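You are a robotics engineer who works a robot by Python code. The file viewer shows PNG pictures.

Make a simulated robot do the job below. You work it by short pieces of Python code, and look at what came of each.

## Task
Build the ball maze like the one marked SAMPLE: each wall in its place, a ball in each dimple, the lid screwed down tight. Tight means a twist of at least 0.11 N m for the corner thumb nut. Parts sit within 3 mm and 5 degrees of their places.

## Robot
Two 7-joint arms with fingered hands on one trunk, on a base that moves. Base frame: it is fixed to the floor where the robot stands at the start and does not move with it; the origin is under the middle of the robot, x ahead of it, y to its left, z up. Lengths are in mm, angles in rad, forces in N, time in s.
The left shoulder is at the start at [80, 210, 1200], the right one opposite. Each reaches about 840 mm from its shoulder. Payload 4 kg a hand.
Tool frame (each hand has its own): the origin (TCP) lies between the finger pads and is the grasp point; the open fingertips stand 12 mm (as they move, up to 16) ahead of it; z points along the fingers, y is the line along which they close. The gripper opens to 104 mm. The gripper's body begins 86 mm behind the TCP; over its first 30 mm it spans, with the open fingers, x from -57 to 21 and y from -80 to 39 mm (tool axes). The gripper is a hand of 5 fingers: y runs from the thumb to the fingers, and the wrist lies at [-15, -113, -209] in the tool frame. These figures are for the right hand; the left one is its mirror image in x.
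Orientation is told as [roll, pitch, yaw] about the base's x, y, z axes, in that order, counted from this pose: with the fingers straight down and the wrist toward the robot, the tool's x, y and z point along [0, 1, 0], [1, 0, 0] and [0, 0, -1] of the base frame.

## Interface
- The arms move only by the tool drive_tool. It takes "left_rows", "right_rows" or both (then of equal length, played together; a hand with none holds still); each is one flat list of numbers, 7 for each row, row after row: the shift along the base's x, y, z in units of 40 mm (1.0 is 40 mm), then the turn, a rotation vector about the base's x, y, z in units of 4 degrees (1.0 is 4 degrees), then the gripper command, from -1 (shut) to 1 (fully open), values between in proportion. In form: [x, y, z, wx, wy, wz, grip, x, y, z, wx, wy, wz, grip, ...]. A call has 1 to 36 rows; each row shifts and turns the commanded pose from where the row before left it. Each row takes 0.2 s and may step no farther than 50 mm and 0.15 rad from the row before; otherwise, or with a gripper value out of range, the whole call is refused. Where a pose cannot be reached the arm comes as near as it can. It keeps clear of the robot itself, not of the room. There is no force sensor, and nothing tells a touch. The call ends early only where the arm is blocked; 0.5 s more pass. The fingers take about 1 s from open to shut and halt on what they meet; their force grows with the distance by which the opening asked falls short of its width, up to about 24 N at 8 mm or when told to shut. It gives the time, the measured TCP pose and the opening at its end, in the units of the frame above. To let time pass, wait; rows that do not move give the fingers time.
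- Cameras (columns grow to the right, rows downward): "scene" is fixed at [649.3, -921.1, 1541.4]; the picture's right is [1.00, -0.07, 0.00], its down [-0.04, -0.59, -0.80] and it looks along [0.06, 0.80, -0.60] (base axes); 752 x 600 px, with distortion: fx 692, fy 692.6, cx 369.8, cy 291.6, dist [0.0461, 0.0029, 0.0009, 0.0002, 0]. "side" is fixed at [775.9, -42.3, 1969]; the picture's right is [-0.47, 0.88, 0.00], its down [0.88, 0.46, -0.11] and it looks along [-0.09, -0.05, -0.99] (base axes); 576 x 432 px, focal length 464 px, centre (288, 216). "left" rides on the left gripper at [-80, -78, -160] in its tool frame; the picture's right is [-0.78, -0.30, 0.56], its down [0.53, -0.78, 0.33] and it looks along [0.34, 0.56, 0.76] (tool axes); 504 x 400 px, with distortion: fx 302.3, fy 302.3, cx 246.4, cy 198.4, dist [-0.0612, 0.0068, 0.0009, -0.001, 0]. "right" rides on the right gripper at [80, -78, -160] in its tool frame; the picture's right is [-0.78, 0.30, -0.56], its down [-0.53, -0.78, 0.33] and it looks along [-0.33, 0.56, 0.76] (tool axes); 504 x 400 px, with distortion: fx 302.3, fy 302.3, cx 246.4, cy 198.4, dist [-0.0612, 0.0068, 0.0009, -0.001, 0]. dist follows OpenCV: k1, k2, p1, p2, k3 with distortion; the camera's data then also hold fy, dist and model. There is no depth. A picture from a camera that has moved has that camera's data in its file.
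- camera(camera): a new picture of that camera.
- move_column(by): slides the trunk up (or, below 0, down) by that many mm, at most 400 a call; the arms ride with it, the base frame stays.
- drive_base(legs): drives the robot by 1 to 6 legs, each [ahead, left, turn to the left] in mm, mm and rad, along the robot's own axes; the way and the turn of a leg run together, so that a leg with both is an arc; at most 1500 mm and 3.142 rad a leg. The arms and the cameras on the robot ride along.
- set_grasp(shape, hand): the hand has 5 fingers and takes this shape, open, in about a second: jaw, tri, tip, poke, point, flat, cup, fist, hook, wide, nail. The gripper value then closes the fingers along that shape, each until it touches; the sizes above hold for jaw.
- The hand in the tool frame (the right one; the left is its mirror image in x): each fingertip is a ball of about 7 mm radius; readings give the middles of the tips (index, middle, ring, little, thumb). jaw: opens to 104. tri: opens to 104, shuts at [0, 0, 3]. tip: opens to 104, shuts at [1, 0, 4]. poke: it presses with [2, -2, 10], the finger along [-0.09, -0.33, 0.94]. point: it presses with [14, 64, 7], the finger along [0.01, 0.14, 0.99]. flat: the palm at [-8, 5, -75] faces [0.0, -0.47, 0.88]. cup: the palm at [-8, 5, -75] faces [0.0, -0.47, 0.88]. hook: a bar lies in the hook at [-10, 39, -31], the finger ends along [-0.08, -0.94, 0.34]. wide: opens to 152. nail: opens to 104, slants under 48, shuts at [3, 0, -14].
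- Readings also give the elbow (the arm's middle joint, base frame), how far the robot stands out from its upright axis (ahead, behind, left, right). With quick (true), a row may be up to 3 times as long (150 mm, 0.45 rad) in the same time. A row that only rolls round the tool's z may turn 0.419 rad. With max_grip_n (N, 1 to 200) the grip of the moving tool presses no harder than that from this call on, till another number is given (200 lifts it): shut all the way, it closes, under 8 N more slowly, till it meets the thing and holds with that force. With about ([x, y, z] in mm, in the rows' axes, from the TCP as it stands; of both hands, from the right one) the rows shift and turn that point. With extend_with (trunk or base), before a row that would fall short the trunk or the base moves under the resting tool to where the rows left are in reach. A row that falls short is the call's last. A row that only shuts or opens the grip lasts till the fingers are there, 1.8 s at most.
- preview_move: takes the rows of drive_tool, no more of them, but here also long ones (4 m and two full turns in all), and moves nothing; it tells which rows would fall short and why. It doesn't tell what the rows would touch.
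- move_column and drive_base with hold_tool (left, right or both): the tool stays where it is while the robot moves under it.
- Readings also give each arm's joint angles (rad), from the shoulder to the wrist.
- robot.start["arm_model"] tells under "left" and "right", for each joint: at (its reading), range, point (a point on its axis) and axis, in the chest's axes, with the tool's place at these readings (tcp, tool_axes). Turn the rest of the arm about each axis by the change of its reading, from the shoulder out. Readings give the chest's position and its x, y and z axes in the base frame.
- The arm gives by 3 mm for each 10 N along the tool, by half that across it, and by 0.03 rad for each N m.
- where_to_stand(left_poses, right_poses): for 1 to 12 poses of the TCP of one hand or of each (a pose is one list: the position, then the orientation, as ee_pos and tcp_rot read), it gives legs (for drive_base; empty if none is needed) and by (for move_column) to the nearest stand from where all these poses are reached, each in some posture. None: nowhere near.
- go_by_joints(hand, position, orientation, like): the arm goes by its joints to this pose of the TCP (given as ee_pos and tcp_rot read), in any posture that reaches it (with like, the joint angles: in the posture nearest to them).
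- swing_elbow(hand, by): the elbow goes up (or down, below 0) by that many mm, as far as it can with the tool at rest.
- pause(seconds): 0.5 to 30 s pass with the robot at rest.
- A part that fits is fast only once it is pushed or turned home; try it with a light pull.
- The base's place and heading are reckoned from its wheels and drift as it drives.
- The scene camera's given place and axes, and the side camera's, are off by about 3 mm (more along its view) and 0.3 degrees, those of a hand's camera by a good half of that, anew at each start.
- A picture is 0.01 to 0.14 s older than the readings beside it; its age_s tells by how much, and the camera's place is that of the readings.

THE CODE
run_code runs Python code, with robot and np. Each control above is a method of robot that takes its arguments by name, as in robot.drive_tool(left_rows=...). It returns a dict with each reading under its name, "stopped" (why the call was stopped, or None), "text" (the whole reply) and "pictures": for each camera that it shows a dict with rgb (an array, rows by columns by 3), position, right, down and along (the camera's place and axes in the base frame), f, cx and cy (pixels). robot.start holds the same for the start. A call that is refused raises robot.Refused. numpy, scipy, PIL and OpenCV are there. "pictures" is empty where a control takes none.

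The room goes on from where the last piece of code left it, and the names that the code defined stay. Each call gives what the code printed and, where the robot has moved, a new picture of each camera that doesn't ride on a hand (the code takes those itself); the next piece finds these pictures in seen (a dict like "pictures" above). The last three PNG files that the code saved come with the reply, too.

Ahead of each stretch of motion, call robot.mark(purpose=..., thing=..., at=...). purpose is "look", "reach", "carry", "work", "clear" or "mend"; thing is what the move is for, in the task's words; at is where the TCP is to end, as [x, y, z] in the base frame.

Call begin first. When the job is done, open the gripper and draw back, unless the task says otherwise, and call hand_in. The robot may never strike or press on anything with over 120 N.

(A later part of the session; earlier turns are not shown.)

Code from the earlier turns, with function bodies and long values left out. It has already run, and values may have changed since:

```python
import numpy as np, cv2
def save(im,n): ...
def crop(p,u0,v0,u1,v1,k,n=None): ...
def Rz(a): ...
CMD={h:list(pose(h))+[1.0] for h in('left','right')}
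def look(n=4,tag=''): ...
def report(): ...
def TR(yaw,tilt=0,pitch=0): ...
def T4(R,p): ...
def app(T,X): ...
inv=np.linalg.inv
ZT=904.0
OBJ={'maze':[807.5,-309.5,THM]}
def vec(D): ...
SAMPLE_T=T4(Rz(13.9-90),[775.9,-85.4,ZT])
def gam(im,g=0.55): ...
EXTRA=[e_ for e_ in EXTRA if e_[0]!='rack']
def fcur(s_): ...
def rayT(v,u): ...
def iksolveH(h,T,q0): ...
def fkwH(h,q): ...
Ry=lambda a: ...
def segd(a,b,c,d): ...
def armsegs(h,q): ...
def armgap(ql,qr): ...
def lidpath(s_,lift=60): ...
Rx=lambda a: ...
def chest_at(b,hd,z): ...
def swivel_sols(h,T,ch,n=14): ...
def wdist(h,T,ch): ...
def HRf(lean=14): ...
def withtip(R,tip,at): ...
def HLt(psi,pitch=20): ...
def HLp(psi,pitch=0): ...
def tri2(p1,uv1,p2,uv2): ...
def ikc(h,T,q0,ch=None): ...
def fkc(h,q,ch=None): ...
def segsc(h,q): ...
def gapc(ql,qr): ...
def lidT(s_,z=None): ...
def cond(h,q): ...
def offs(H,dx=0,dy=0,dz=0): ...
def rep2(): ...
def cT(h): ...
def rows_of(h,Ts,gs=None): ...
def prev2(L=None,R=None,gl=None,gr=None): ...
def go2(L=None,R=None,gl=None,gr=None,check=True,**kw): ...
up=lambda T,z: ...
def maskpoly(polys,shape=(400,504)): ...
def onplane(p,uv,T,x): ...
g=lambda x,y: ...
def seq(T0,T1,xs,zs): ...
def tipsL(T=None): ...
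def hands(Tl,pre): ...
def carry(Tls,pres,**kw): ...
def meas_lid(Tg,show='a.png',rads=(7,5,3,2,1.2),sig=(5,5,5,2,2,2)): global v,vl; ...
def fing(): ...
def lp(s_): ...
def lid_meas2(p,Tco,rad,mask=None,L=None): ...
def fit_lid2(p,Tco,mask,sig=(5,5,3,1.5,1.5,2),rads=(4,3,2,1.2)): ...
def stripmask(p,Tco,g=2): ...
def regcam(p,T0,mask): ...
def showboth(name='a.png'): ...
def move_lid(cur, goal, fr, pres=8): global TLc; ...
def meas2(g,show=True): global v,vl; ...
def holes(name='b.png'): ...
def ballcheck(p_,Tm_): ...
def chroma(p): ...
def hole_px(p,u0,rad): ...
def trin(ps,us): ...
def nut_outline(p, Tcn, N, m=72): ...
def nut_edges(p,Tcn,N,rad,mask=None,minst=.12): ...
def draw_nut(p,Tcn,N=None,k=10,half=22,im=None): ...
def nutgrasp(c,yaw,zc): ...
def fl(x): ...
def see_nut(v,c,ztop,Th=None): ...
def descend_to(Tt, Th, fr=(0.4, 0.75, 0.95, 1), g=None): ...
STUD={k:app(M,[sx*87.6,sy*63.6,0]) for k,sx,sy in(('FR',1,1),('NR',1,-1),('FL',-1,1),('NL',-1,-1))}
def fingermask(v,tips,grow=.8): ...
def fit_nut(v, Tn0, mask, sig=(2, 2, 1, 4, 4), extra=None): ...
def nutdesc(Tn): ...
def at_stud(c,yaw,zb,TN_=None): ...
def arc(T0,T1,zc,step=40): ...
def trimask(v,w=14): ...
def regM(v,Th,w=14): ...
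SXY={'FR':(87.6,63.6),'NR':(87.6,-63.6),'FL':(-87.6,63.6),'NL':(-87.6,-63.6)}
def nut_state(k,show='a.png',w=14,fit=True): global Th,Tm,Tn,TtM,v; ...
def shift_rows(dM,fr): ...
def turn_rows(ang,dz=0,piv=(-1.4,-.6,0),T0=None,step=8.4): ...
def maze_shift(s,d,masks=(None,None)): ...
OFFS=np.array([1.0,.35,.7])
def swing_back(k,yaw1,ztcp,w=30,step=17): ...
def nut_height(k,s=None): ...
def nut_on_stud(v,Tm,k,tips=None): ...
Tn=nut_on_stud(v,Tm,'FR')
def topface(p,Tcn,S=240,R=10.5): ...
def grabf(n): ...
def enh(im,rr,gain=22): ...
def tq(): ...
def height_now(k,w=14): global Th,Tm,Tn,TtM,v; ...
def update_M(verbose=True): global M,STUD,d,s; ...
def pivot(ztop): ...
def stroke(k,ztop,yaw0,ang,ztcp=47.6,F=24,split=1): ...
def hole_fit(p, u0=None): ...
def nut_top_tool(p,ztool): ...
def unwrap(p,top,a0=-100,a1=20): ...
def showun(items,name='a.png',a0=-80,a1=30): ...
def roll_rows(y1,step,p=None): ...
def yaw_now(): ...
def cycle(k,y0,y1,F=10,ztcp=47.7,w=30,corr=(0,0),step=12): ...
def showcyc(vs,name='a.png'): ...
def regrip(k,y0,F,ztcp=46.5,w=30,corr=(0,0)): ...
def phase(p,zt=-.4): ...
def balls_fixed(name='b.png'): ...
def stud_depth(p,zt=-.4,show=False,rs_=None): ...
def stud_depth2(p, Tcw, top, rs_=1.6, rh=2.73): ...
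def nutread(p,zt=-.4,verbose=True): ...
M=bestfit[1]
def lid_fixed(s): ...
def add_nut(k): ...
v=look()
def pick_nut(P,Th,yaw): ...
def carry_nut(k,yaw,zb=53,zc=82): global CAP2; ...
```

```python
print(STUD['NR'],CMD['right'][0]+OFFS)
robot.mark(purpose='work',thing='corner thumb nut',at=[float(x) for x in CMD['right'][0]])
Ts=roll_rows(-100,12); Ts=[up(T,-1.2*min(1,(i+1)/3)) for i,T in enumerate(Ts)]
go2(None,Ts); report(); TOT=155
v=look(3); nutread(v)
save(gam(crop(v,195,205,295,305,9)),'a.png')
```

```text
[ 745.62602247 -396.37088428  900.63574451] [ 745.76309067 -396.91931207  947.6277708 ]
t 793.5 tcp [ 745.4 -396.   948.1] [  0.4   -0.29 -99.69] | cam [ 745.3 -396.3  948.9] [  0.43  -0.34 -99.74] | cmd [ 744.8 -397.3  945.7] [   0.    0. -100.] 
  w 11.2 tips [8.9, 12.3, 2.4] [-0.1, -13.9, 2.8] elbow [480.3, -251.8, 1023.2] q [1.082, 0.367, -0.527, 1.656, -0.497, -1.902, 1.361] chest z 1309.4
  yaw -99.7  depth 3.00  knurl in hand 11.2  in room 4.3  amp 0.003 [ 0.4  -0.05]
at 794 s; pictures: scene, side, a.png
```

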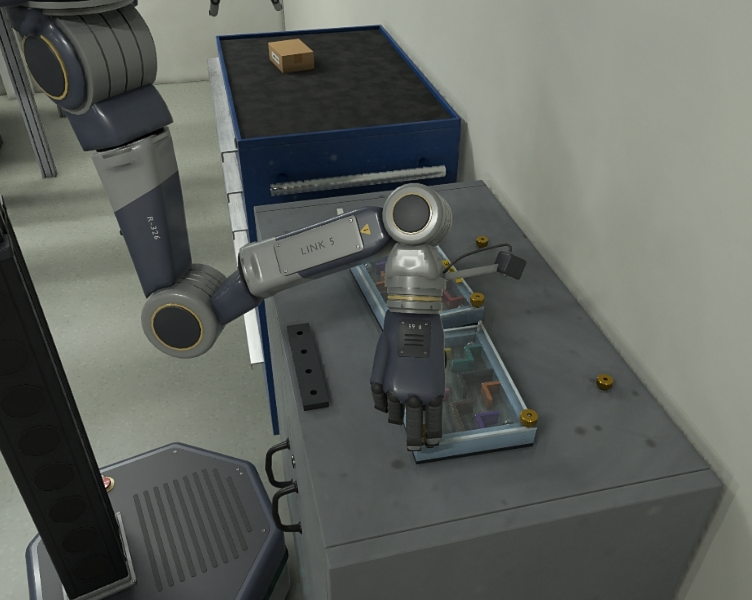

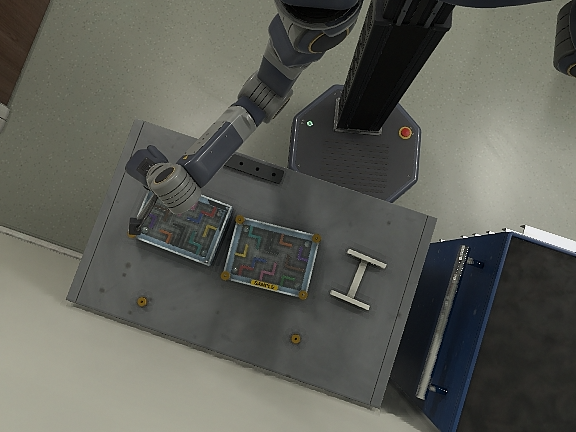

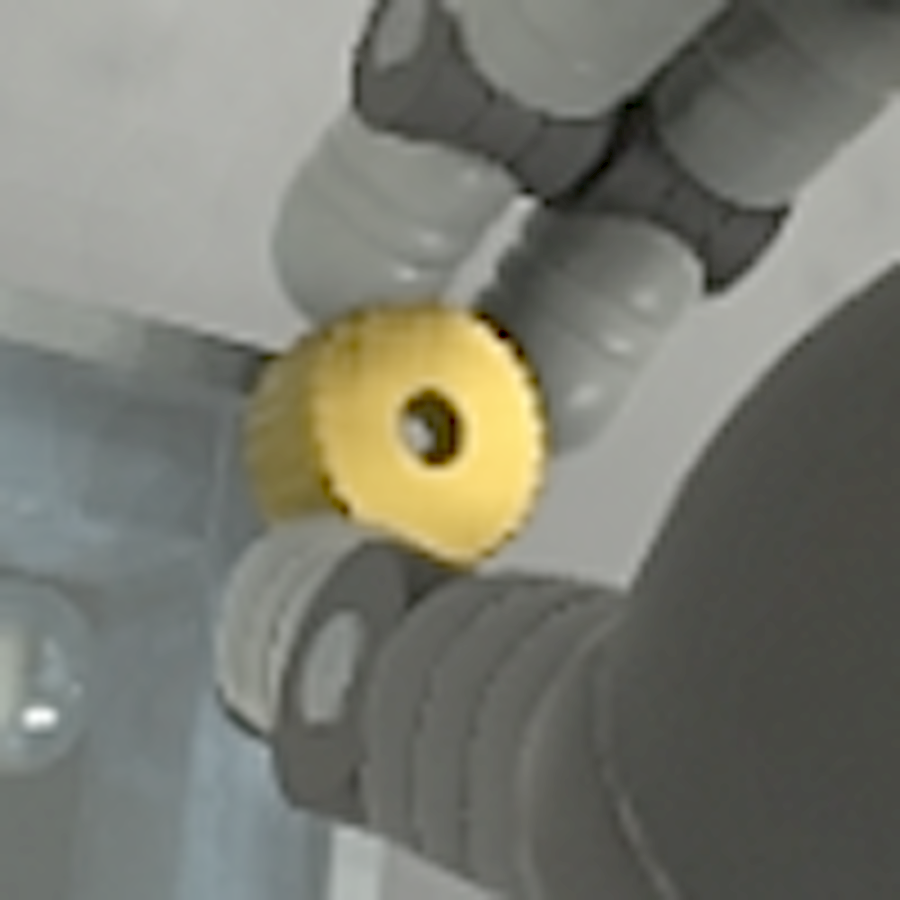

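```python
print(SAMPLE_T.round(2), M.round(2))
for k in SXY:
    p=app(SAMPLE_T,[*SXY[k],0]); print(k,p.round(1),app(inv(M),p).round(1))
print(OBJ['maze'])
```

```text
[[  0.24   0.97   0.   775.9 ]
 [ -0.97   0.24  -0.   -85.4 ]
 [ -0.     0.     1.   900.64]
 [  0.     0.     0.     1.  ]] [[   0.12    0.99    0.    798.19]
 [  -0.99    0.12    0.   -301.74]
 [   0.      0.      1.    900.64]
 [   0.      0.      0.      1.  ]]
FR [ 858.7 -155.2  900.6] [-138.2   77.7    0. ]
NR [ 735.2 -185.7  900.6] [-122.8  -48.5    0. ]
FL [816.6  14.9 900.6] [-312.1   56.5    0. ]
NL [693.1 -15.6 900.6] [-296.7  -69.8    0. ]
[ 798.2076786  -302.07037532  -83.19448169]
at 794 s; pictures: none, as the robot has not moved
```

```python
M_old=M.copy()
robot.mark(purpose='mend',thing='ball maze',at=[float(x) for x in CMD['right'][0]+M[:3,:3]@np.array([11.5,0,0])])
T0_=cT('right'); Ts=[]
for f in (.08,.25,.45,.65,.83,.95,1):
    T=T0_.copy(); T[:3,3]+=M[:3,:3]@np.array([11.5*f,0,0]); Ts.append(T)
go2(None,Ts); report()
v=look(3); nutread(v); update_M(); print(vec(M).round(2),STUD['NR'].round(1))
for k in ('NL','FL'): print(k,[round(np.linalg.norm(STUD[k][:2]-app(SAMPLE_T,[*SXY[j],0])[:2]),1) for j in('NR','FR')])
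save(gam(crop(v,195,205,295,305,9)),'a.png')
```

```text
t 796.1 tcp [ 748.7 -406.6  948.5] [  0.46  -0.17 -99.64] | cam [ 746.8 -407.4  948.9] [  0.32  -0.07 -99.63] | cmd [ 746.2 -408.7  945.7] [   0.    0. -100.] 
  w 11.8 tips [9.3, 11.1, 3.9] [1.1, -16.1, 2.4] elbow [480.8, -253.7, 1025.7] q [1.096, 0.38, -0.513, 1.635, -0.485, -1.881, 1.34] chest z 1309.4
  yaw -99.6  depth 3.14  knurl in hand 12.6  in room 5.6  amp 0.006 [ 0.01 -1.36]
maze shift [ 0.77 -1.86  0.63] [0.14 0.11 0.11] 0.4
[ 796.5  -302.42  900.64    0.      0.    -82.29] [ 745.2 -397.8  900.6]
NL [np.float64(40.7), np.float64(153.4)]
FL [np.float64(114.6), np.float64(53.1)]
at 800 s; pictures: scene, side, a.png
```

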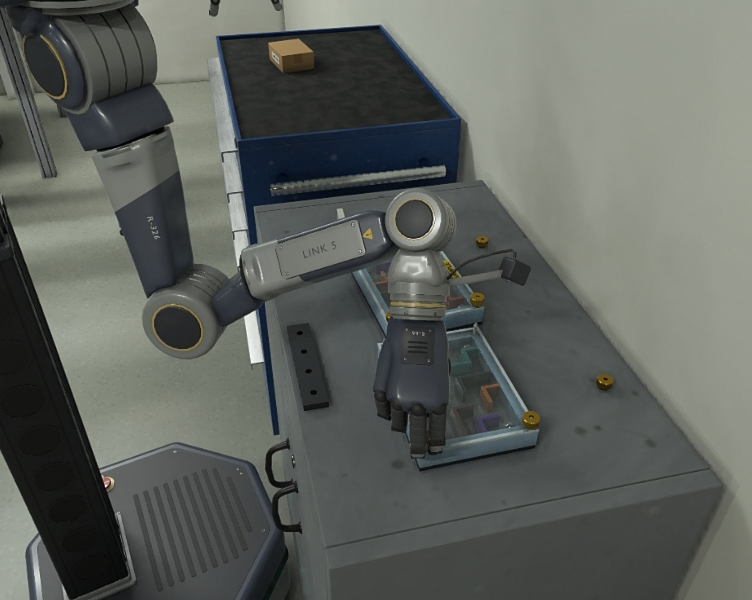

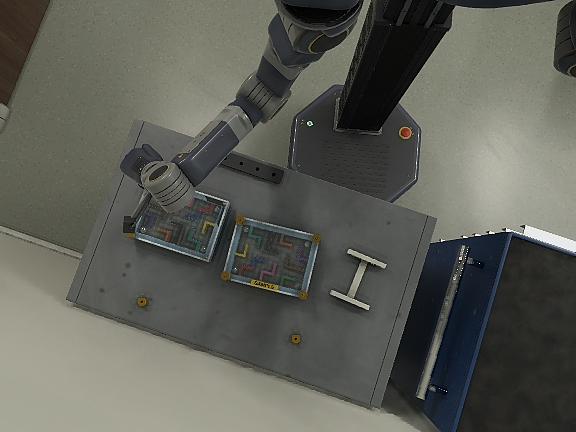

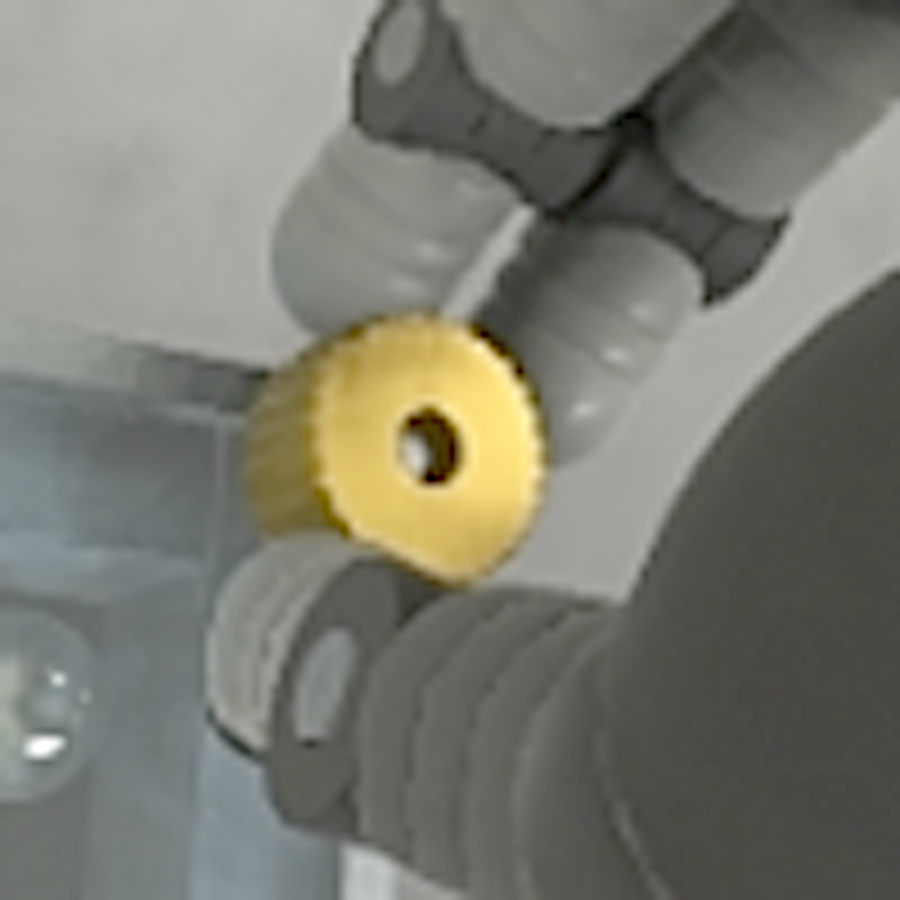

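```python
M=M_old@T4(Rz(2.2),[7.2,-3.5,0])
for i in range(3): update_M(); print(vec(M).round(2),STUD['NR'].round(1))
for k in ('NL','FL'): print(k,[round(np.linalg.norm(STUD[k][:2]-app(SAMPLE_T,[*SXY[j],0])[:2]),1) for j in('NR','FR')])
```

```text
maze shift [ 0.26 -0.09  0.53] [0.1  0.09 0.09] 0.19
[ 795.58 -309.26  900.64    0.      0.    -80.19] [ 747.8 -406.4  900.6]
maze shift [ 0.44 -0.19 -0.08] [0.09 0.09 0.09] 0.19
[ 795.52 -309.42  900.64    0.      0.    -80.12] [ 747.9 -406.6  900.6]
maze shift [ 0.45 -0.18 -0.13] [0.09 0.09 0.09] 0.17
[ 795.47 -309.59  900.64    0.      0.    -80.1 ] [ 747.9 -406.8  900.6]
NL [np.float64(51.6), np.float64(161.6)]
FL [np.float64(111.1), np.float64(59.3)]
at 811 s; pictures: none, as the robot has not moved
```

```python
def sync():
    OBJ['maze']=np.array([M[0,3],M[1,3],vec(M)[5]])
    for e in [e[0][2:] for e in EXTRA if e[0].startswith('on')]: add_nut(e)
sync(); STUD['NR'][:2]=[747.9,-406.3]
robot.mark(purpose='work',thing='corner thumb nut',at=[747.9,-406.3,float(ZT+46.5)])
ims=[]
for i in range(2):
    va,vb,vc=cycle('NR',70,-100,10,ztcp=46.3); TOT+=170
    for p in(va,vb,vc):
        nutread(p); ims.append(crop(p,195,205,295,305,5))
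print(TOT)
save(gam(np.vstack([np.hstack(ims[:3]),np.hstack(ims[3:])])),'a.png')
```

```text
t 816.7 yaw cmd 70.0 lag 0.06 tcp-cmd [ 0.9 -0.1  2.3] w 13.1 [[9.1, 10.6, 3.8], [-8.6, 12.1, 3.7], [-0.5, -14.7, 3.7]]
t 821.0 yaw cmd -100.0 lag -0.01 tcp-cmd [ 0.2 -0.7  2.4] w 10.9 [[9.1, 10.6, 3.8], [-9.0, 11.6, 4.8], [1.1, -15.3, 3.1]]
  yaw 70.4  depth 3.15  knurl in hand 4.2  in room 0.5  amp 0.061 [-0.76 -0.27]
  yaw 70.0  depth 3.23  knurl in hand 4.3  in room 0.9  amp 0.062 [-0.78 -0.22]
  yaw -100.0  depth 2.46  knurl in hand 6.1  in room 12.8  amp 0.017 [-0.03 -1.16]
t 828.6 yaw cmd 70.0 lag 0.23 tcp-cmd [ 0.5 -0.6  1.5] w 14.2 [[9.2, 13.2, 3.5], [-8.6, 12.5, 4.2], [0.2, -15.1, 2.8]]
t 833.2 yaw cmd -100.0 lag 0.32 tcp-cmd [ 0.3 -0.7  1.2] w 14.3 [[8.3, 12.7, 2.8], [-9.7, 12.5, 3.5], [0.2, -15.1, 2.8]]
  yaw 70.5  depth 1.80  knurl in hand 2.4  in room 11.9  amp 0.044 [-0.38  0.25]
  yaw 70.2  depth 4.29  knurl in hand 2.3  in room 12.0  amp 0.052 [-0.43  0.16]
  yaw -99.7  depth 2.19  knurl in hand 6.4  in room 12.8  amp 0.023 [-0.2  -0.38]
495
at 834 s; pictures: scene, side, a.png
```

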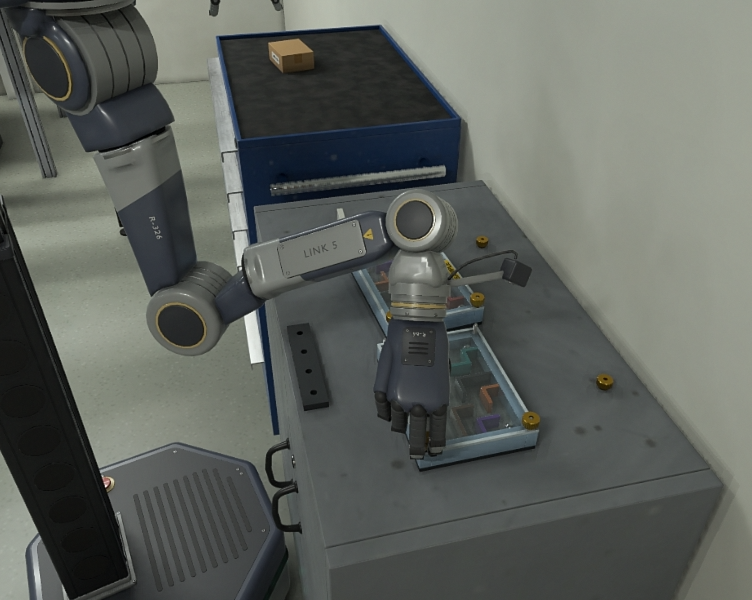

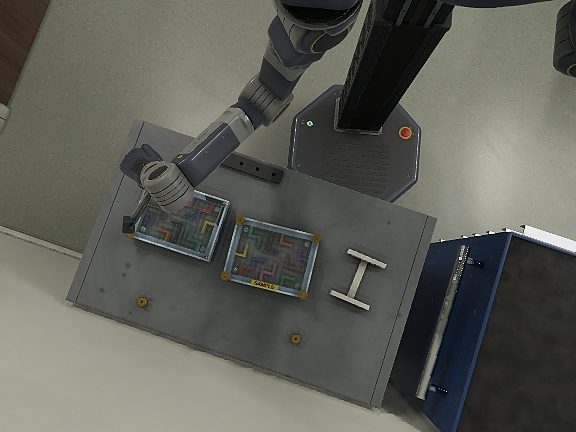

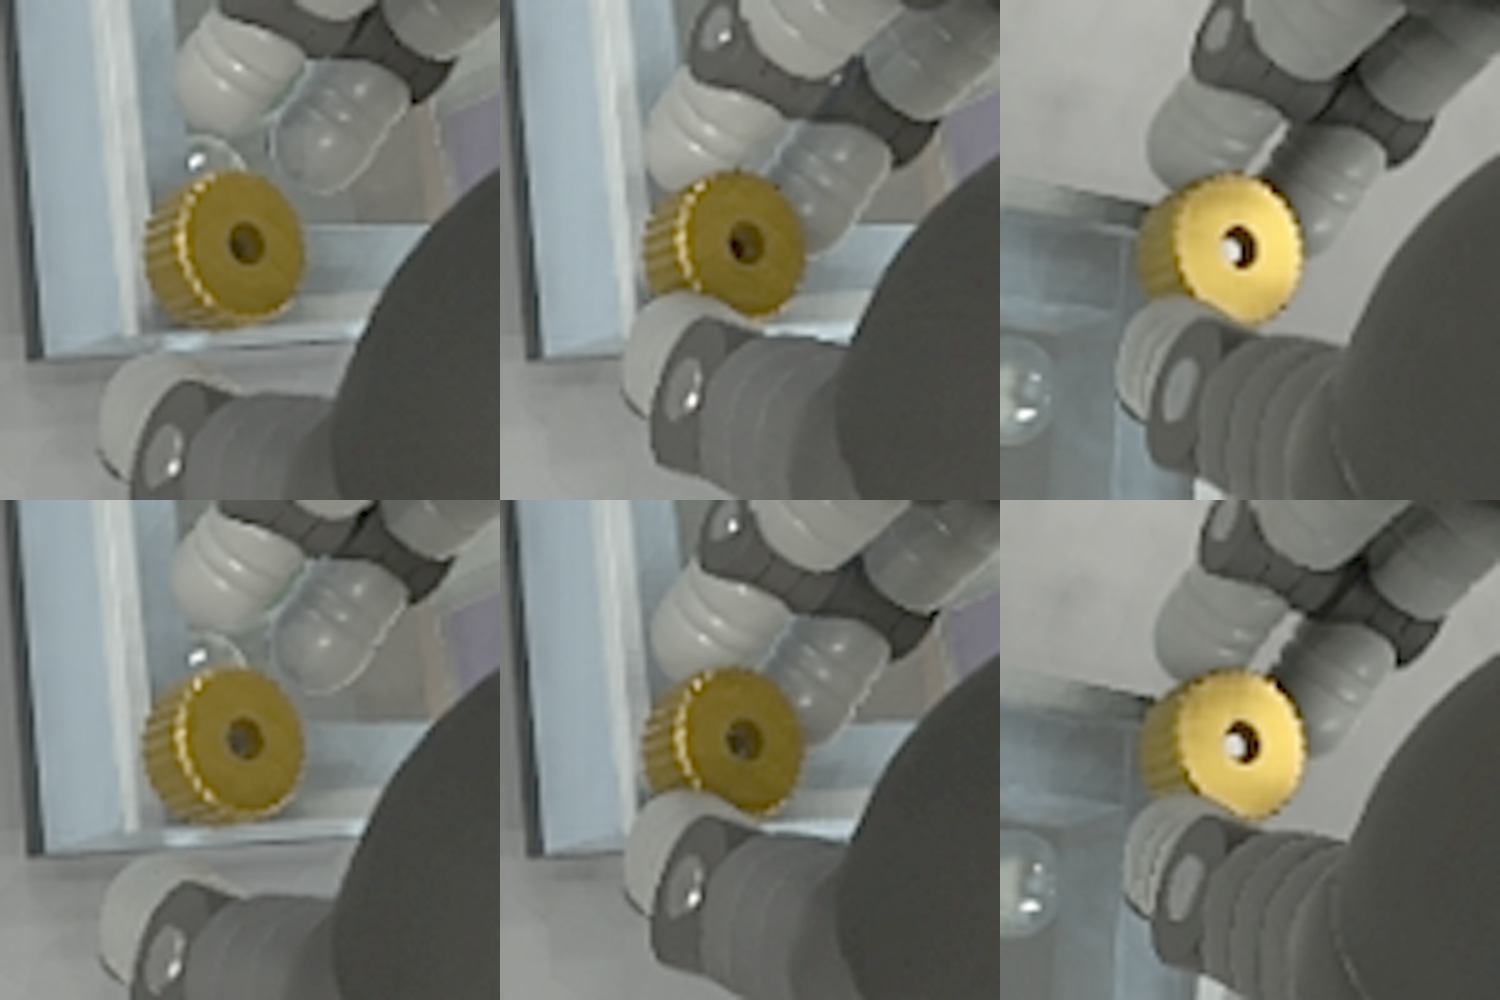

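```python
ims=[]
for i in range(3):
    va,vb,vc=cycle('NR',70,-100,10,ztcp=46.0); TOT+=170
    for p in(va,vb,vc):
        nutread(p); ims.append(crop(p,195,205,295,305,4))
print(TOT)
save(gam(np.vstack([np.hstack(ims[j:j+3]) for j in(0,3,6)])),'a.png')
```

```text
t 842.1 yaw cmd 70.0 lag 0.21 tcp-cmd [1.3 0.2 1.7] w 14.9 [[9.0, 11.9, 5.2], [-8.2, 15.0, 3.8], [0.0, -18.7, 3.3]]
t 846.4 yaw cmd -100.0 lag 0.22 tcp-cmd [ 0.9 -0.2  1.3] w 13.6 [[9.5, 11.0, 4.1], [-8.0, 13.2, 3.2], [-1.4, -16.0, 2.1]]
  yaw 70.2  depth 1.66  knurl in hand 1.8  in room 11.6  amp 0.063 [-0.73  0.34]
  yaw 70.2  depth 1.78  knurl in hand 2.3  in room 12.1  amp 0.025 [-0.89 -0.85]
  yaw -99.8  depth 1.67  knurl in hand 7.8  in room 1.0  amp 0.022 [-0.41 -0.52]
t 854.2 yaw cmd 70.0 lag 0.11 tcp-cmd [ 0.7 -0.4  0.8] w 13.6 [[9.2, 12.6, 3.6], [-9.4, 12.9, 3.5], [0.1, -15.4, 3.2]]
t 858.4 yaw cmd -100.0 lag 0.32 tcp-cmd [ 1.  -0.8  1.9] w 12.0 [[8.8, 11.2, 4.1], [-8.3, 12.0, 4.3], [0.1, -15.4, 3.2]]
  yaw 70.5  depth 1.55  knurl in hand 4.2  in room 0.4  amp 0.056 [-0.84 -0.06]
  yaw 70.1  depth 1.60  knurl in hand 3.6  in room 0.2  amp 0.057 [-1.01  0.11]
  yaw -99.7  depth 1.44  knurl in hand 1.4  in room 7.7  amp 0.008 [ 0.23 -0.64]
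t 866.9 yaw cmd 70.0 lag 0.22 tcp-cmd [0.3 0.1 0.5] w 13.0 [[8.4, 12.3, 3.7], [-9.1, 13.4, 3.7], [-0.4, -14.8, 3.3]]
t 871.0 yaw cmd -100.0 lag 0.21 tcp-cmd [ 0.6 -0.5  1.4] w 13.3 [[8.6, 11.8, 3.3], [-8.5, 11.4, 3.5], [-0.4, -14.8, 3.3]]
  yaw 70.2  depth 1.34  knurl in hand 10.1  in room 6.5  amp 0.050 [-0.29 -0.15]
  yaw 70.2  depth 1.26  knurl in hand 10.4  in room 6.8  amp 0.042 [-0.82  0.22]
  yaw -99.8  depth 1.04  knurl in hand 12.9  in room 6.1  amp 0.023 [-0.15 -0.3 ]
1005
at 872 s; pictures: scene, side, a.png
```

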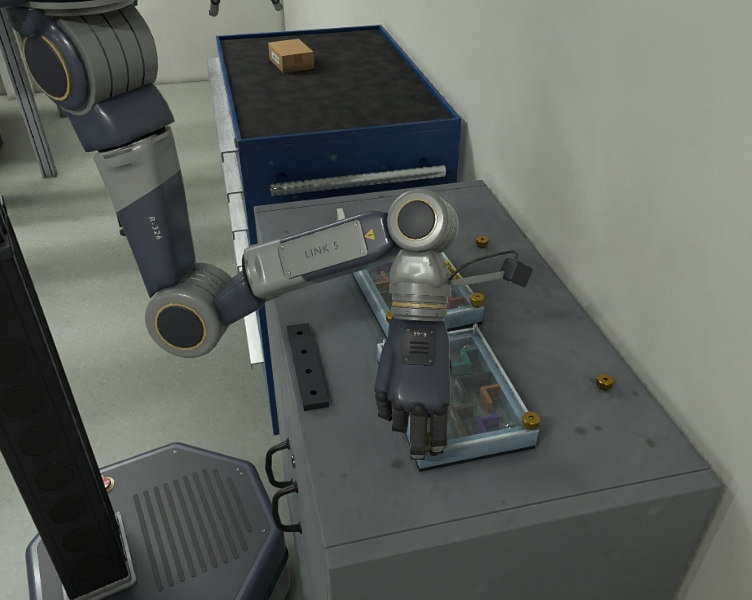

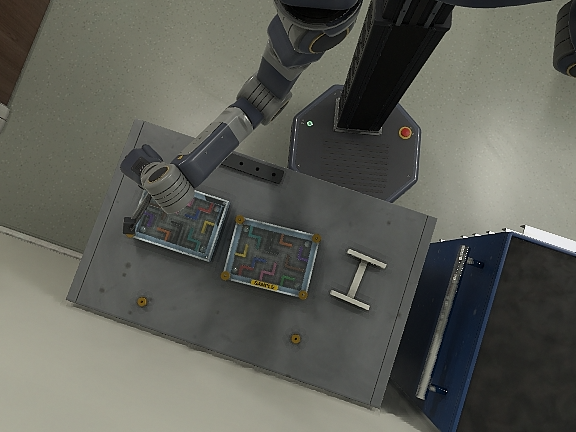

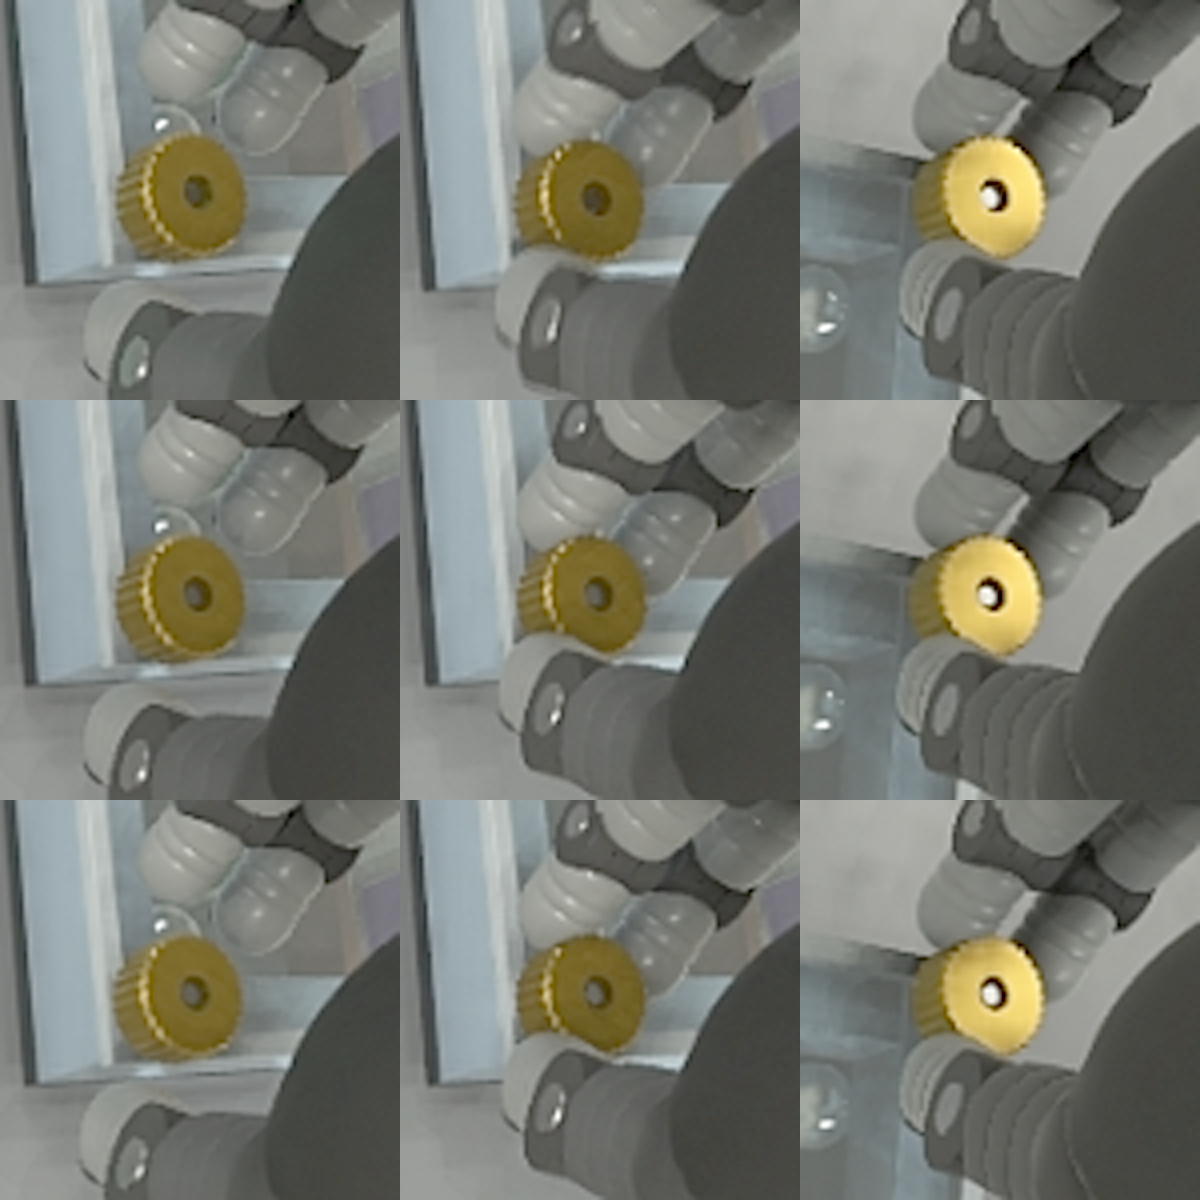

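```python
va=regrip('NR',70,17,ztcp=46.0); vb=look(3); nutread(va); nutread(vb)
go2(None,roll_rows(-20,10)); tq(); vc=look(4); nutread(vc); TOT+=90
save(gam(np.hstack([crop(p,195,205,295,305,6) for p in(va,vb,vc)])),'a.png')
```

```text
t 879.9 yaw cmd 70.0 lag 0.23 tcp-cmd [ 1.1 -0.2  2.1] w 10.4 [[8.2, 12.9, 4.1], [-9.4, 12.6, 4.0], [1.2, -13.9, 3.8]]
  yaw 70.4  depth 1.12  knurl in hand 11.6  in room 7.8  amp 0.053 [ 0.26 -0.58]
  yaw 70.2  depth 1.13  knurl in hand 11.8  in room 8.3  amp 0.051 [ 0.41 -0.43]
t 883.8 yaw cmd -20.0 lag -0.13 tcp-cmd [0.  0.2 2.3] w 10.6 [[8.5, 12.0, 2.5], [-9.4, 12.6, 4.0], [-1.6, -13.6, 3.5]]
  yaw -20.1  depth 0.81  knurl in hand 3.9  in room 10.7  amp 0.021 [ 0.22 -0.36]
at 885 s; pictures: scene, side, a.png
```

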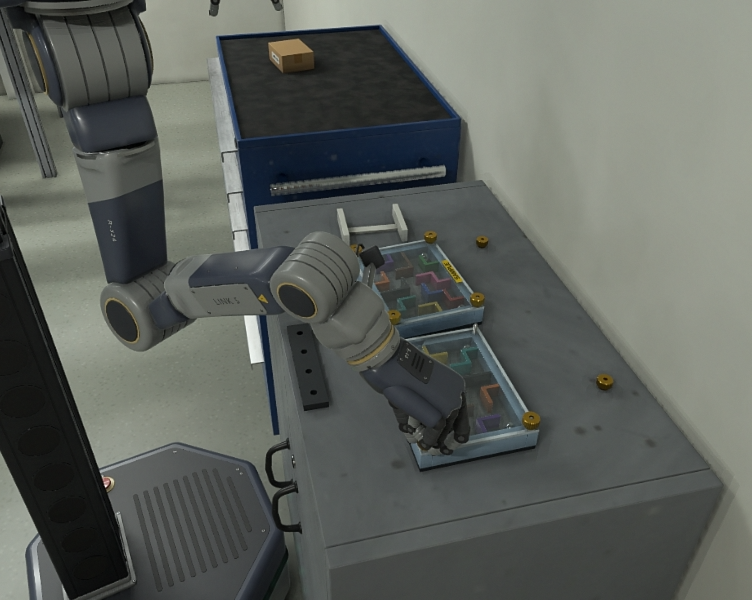

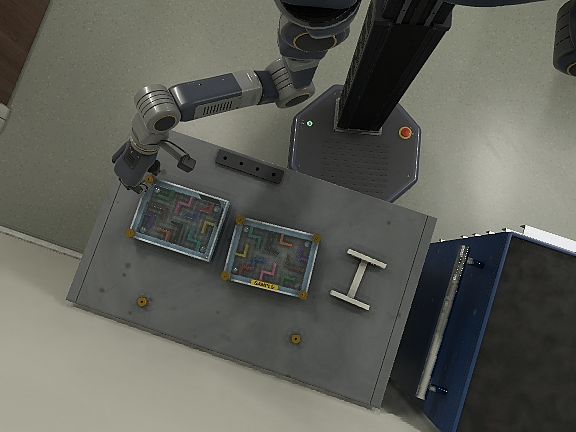

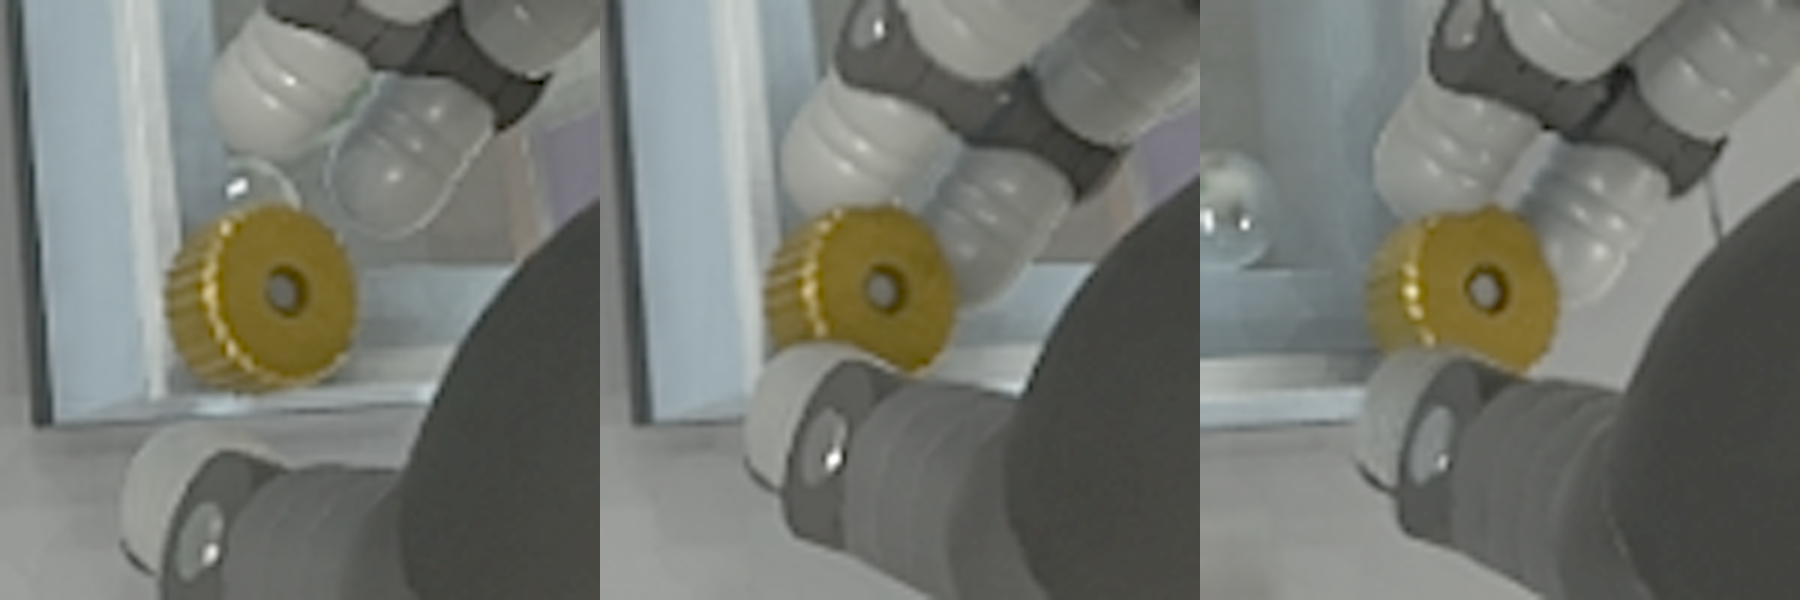

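```python
ims=[vc]
for y in(-25,-30):
    go2(None,[T4(TR(y),CMD['right'][0])]); tq(); p=look(5); nutread(p); ims.append(p); TOT+=5
save(gam(np.hstack([crop(p,205,215,275,285,8) for p in ims])),'a.png')
```

```text
t 887.6 yaw cmd -25.0 lag 0.37 tcp-cmd [ 1.3 -0.6  2.4] w 10.8 [[8.5, 12.0, 2.5], [-8.1, 12.0, 4.4], [-2.4, -13.8, 2.1]]
  yaw -24.7  depth 0.83  knurl in hand 1.0  in room 12.4  amp 0.031 [ 0.12 -0.35]
t 889.5 yaw cmd -30.0 lag 0.29 tcp-cmd [ 0.5 -0.9  2.3] w 11.5 [[8.8, 12.9, 3.6], [-9.2, 11.8, 4.5], [1.4, -14.0, 3.4]]
  yaw -29.7  depth 0.97  knurl in hand 8.8  in room 11.8  amp 0.042 [ 0.73 -0.07]
at 890 s; pictures: scene, side, a.png
```

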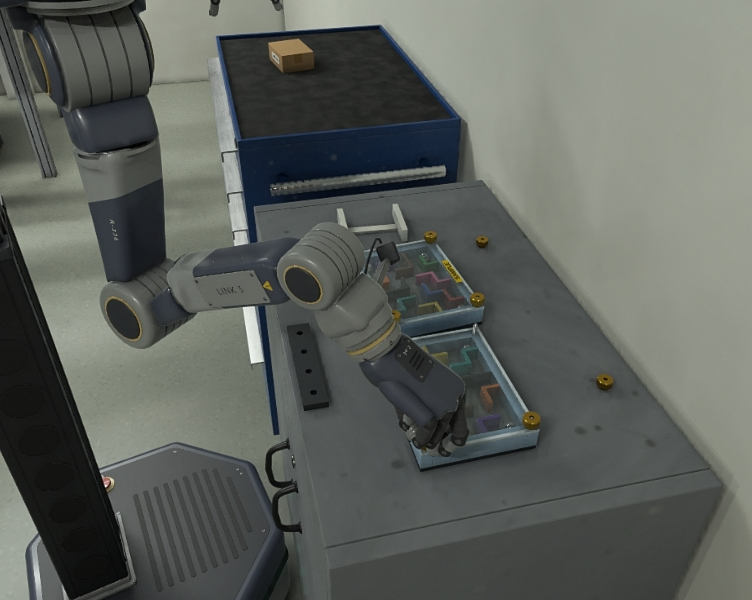

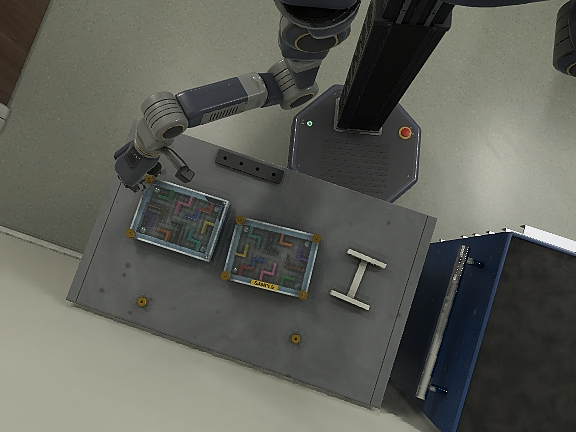

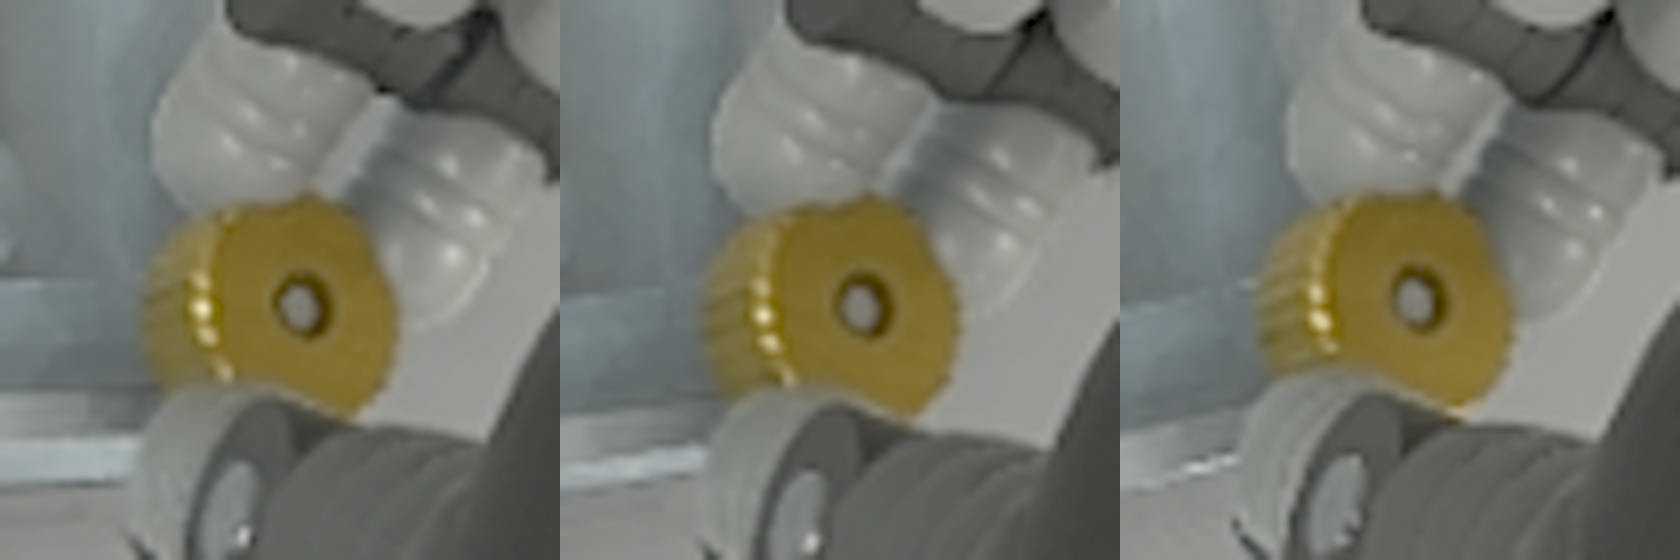

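```python
go2(None,[cT('right')],None,[-1],check=False,max_grip_n=23); tq(); p=look(4); nutread(p); ims=[p]
for y in(-36,-42):
    go2(None,[T4(TR(y),CMD['right'][0])]); tq(); p=look(5); r_=nutread(p); ims.append(p); TOT+=6
    if abs(r_[2][0])>1.8: break
save(gam(np.hstack([crop(p,205,215,275,285,8) for p in ims])),'a.png')
```

```text
t 893.1 yaw cmd -30.0 lag 0.38 tcp-cmd [ 0.5 -0.4  2.2] w 10.3 [[9.1, 12.4, 3.2], [-9.2, 11.8, 4.5], [0.9, -13.3, 3.0]]
  yaw -29.6  depth 0.96  knurl in hand 9.6  in room 12.5  amp 0.036 [0.56 0.  ]
t 895.3 yaw cmd -36.0 lag 0.2 tcp-cmd [ 0.9 -0.3  1.7] w 10.7 [[8.0, 12.6, 3.8], [-9.2, 11.8, 4.5], [0.1, -12.6, 2.7]]
  yaw -35.8  depth 0.78  knurl in hand 7.0  in room 2.8  amp 0.041 [0.56 0.06]
t 898.1 yaw cmd -42.0 lag 0.53 tcp-cmd [0.2 0.4 1.2] w 12.3 [[9.1, 12.7, 3.5], [-10.0, 12.2, 3.1], [0.1, -12.6, 2.7]]
  yaw -41.5  depth 0.96  knurl in hand 7.9  in room 9.4  amp 0.034 [0.99 0.14]
at 899 s; pictures: scene, side, a.png
```

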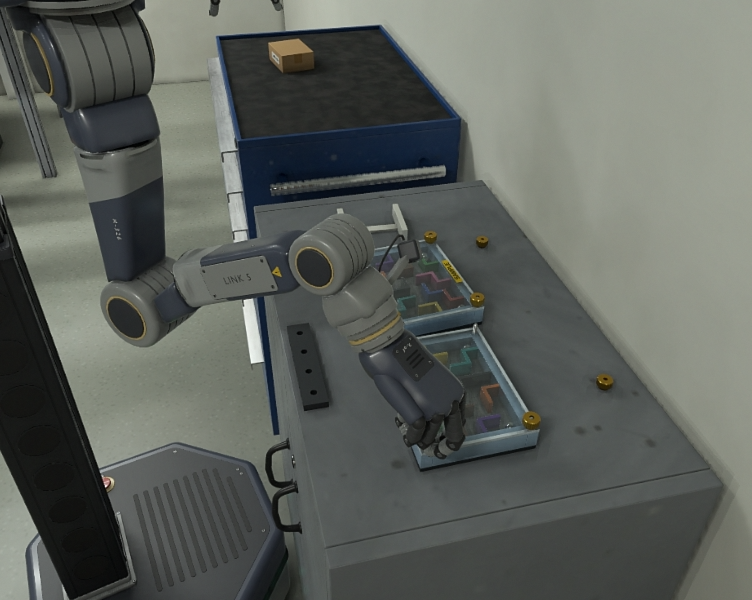

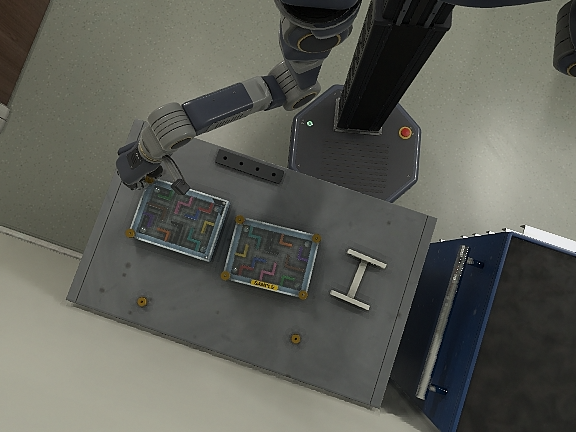

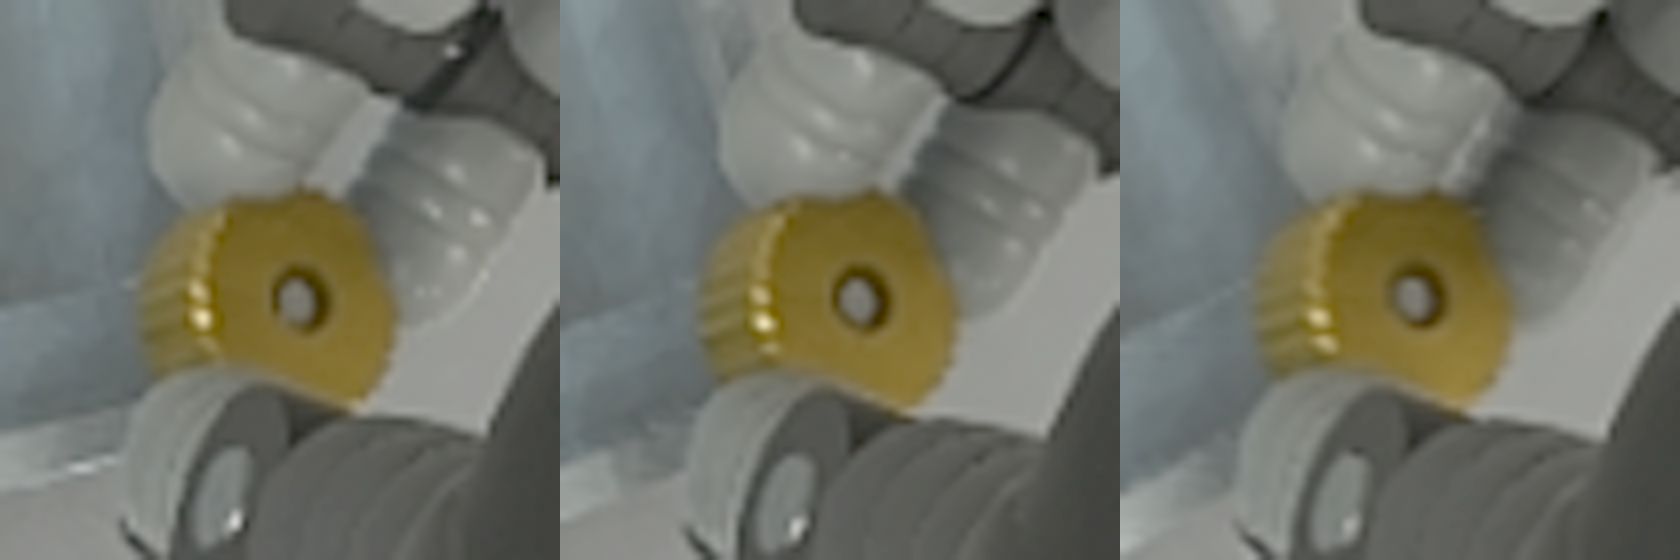

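```python
def tighten(n=4,step=6,ph0=None,lim=1.9):
    global TOT
    ims=[]; still=0; out=[]
    for i in range(n):
        go2(None,[T4(TR(yaw_now()-step),CMD['right'][0])]); tq(); p=look(5); r_=nutread(p); ims.append(p); TOT+=step
        if ph0 is not None:
            dph=(r_[1]-ph0+3.5)%13.33-3.5; out.append(round(dph,1)); still=still+1 if dph<step*.4 else 0
        ph0=r_[1]
        if abs(r_[2][0])>lim or still>=2: break
    print('followed',out); save(gam(np.hstack([crop(p,205,215,275,285,6) for p in ims[-4:]])),'a.png'); return ph0
ph=tighten(3,6,9.4)
```

```text
t 901.6 yaw cmd -48.0 lag 0.26 tcp-cmd [ 0.2 -0.9  1.7] w 11.2 [[9.1, 12.7, 3.5], [-8.1, 11.9, 3.2], [1.9, -14.5, 3.1]]
  yaw -47.8  depth 0.96  knurl in hand 6.3  in room 0.8  amp 0.036 [ 1.22 -0.1 ]
t 903.7 yaw cmd -54.0 lag 0.33 tcp-cmd [0.6 0.  2.9] w 11.2 [[8.8, 12.7, 3.4], [-7.3, 10.7, 2.9], [1.9, -14.5, 3.1]]
  yaw -53.6  depth 0.86  knurl in hand 6.2  in room 6.5  amp 0.037 [ 1.31 -0.18]
t 905.9 yaw cmd -60.0 lag 0.26 tcp-cmd [ 0.1 -0.2  2.4] w 9.8 [[10.3, 11.9, 3.2], [-7.8, 12.3, 4.0], [0.2, -14.3, 2.8]]
  yaw -59.7  depth 0.71  knurl in hand 2.6  in room 9.0  amp 0.015 [ 1.22 -0.17]
followed [np.float64(4.7), np.float64(5.7), np.float64(2.5)]
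at 907 s; pictures: scene, side, a.png
```

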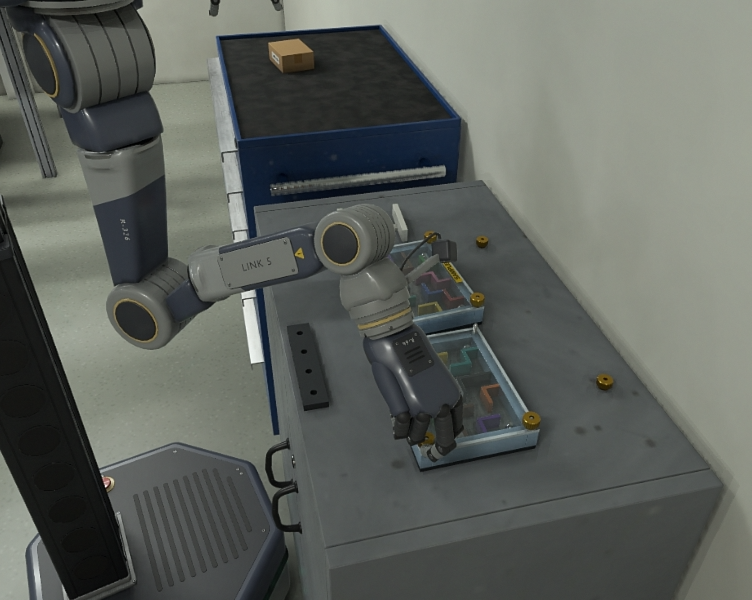

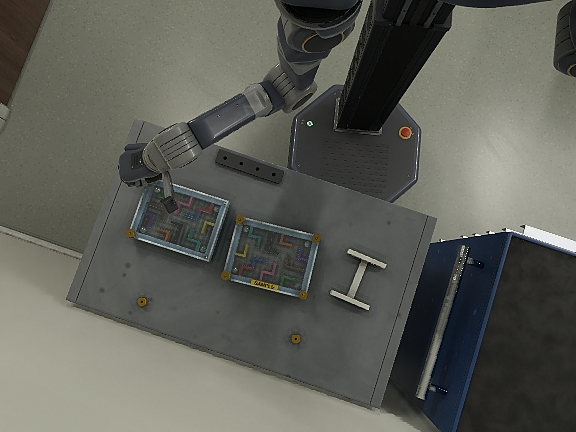

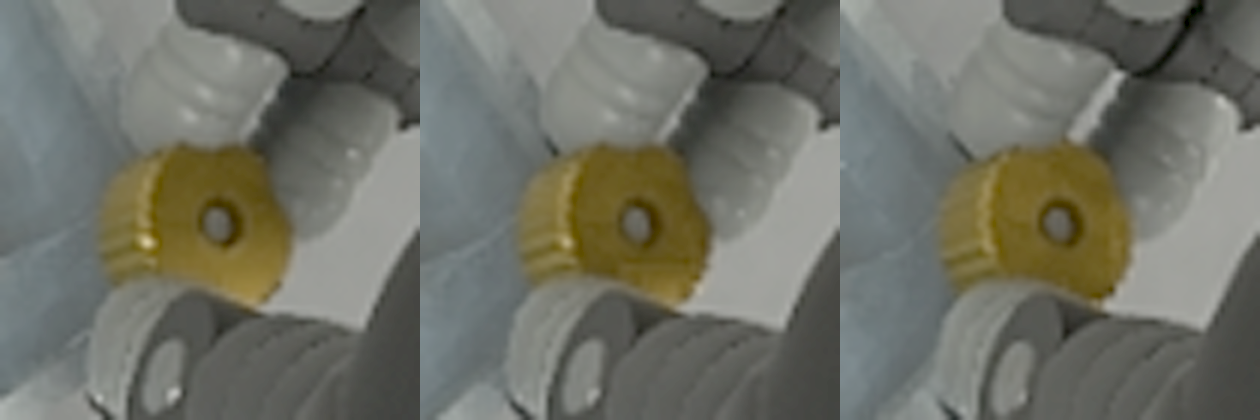

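```python
ph=tighten(3,6,ph)
```

```text
t 909.3 yaw cmd -66.0 lag 0.31 tcp-cmd [0.7 0.6 3.3] w 9.8 [[10.3, 11.9, 3.2], [-9.4, 10.9, 4.2], [1.0, -14.0, 3.0]]
  yaw -65.7  depth 0.78  knurl in hand 8.3  in room 7.3  amp 0.020 [ 1.56 -0.38]
t 911.2 yaw cmd -72.0 lag 0.38 tcp-cmd [ 0.4 -0.   2.9] w 10.2 [[8.8, 12.0, 2.9], [-7.5, 11.2, 4.3], [1.0, -14.0, 3.0]]
  yaw -71.6  depth 0.80  knurl in hand 7.1  in room 12.0  amp 0.005 [ 1.19 -0.41]
t 913.2 yaw cmd -78.0 lag 0.34 tcp-cmd [0. 0. 3.] w 10.2 [[8.8, 12.0, 2.9], [-7.5, 11.2, 4.3], [1.0, -14.0, 3.0]]
  yaw -77.6  depth 0.76  knurl in hand 9.6  in room 7.3  amp 0.002 [ 1.2  -0.41]
followed [np.float64(-1.7), np.float64(4.7), np.float64(8.6)]
at 914 s; pictures: scene, side, a.png
```

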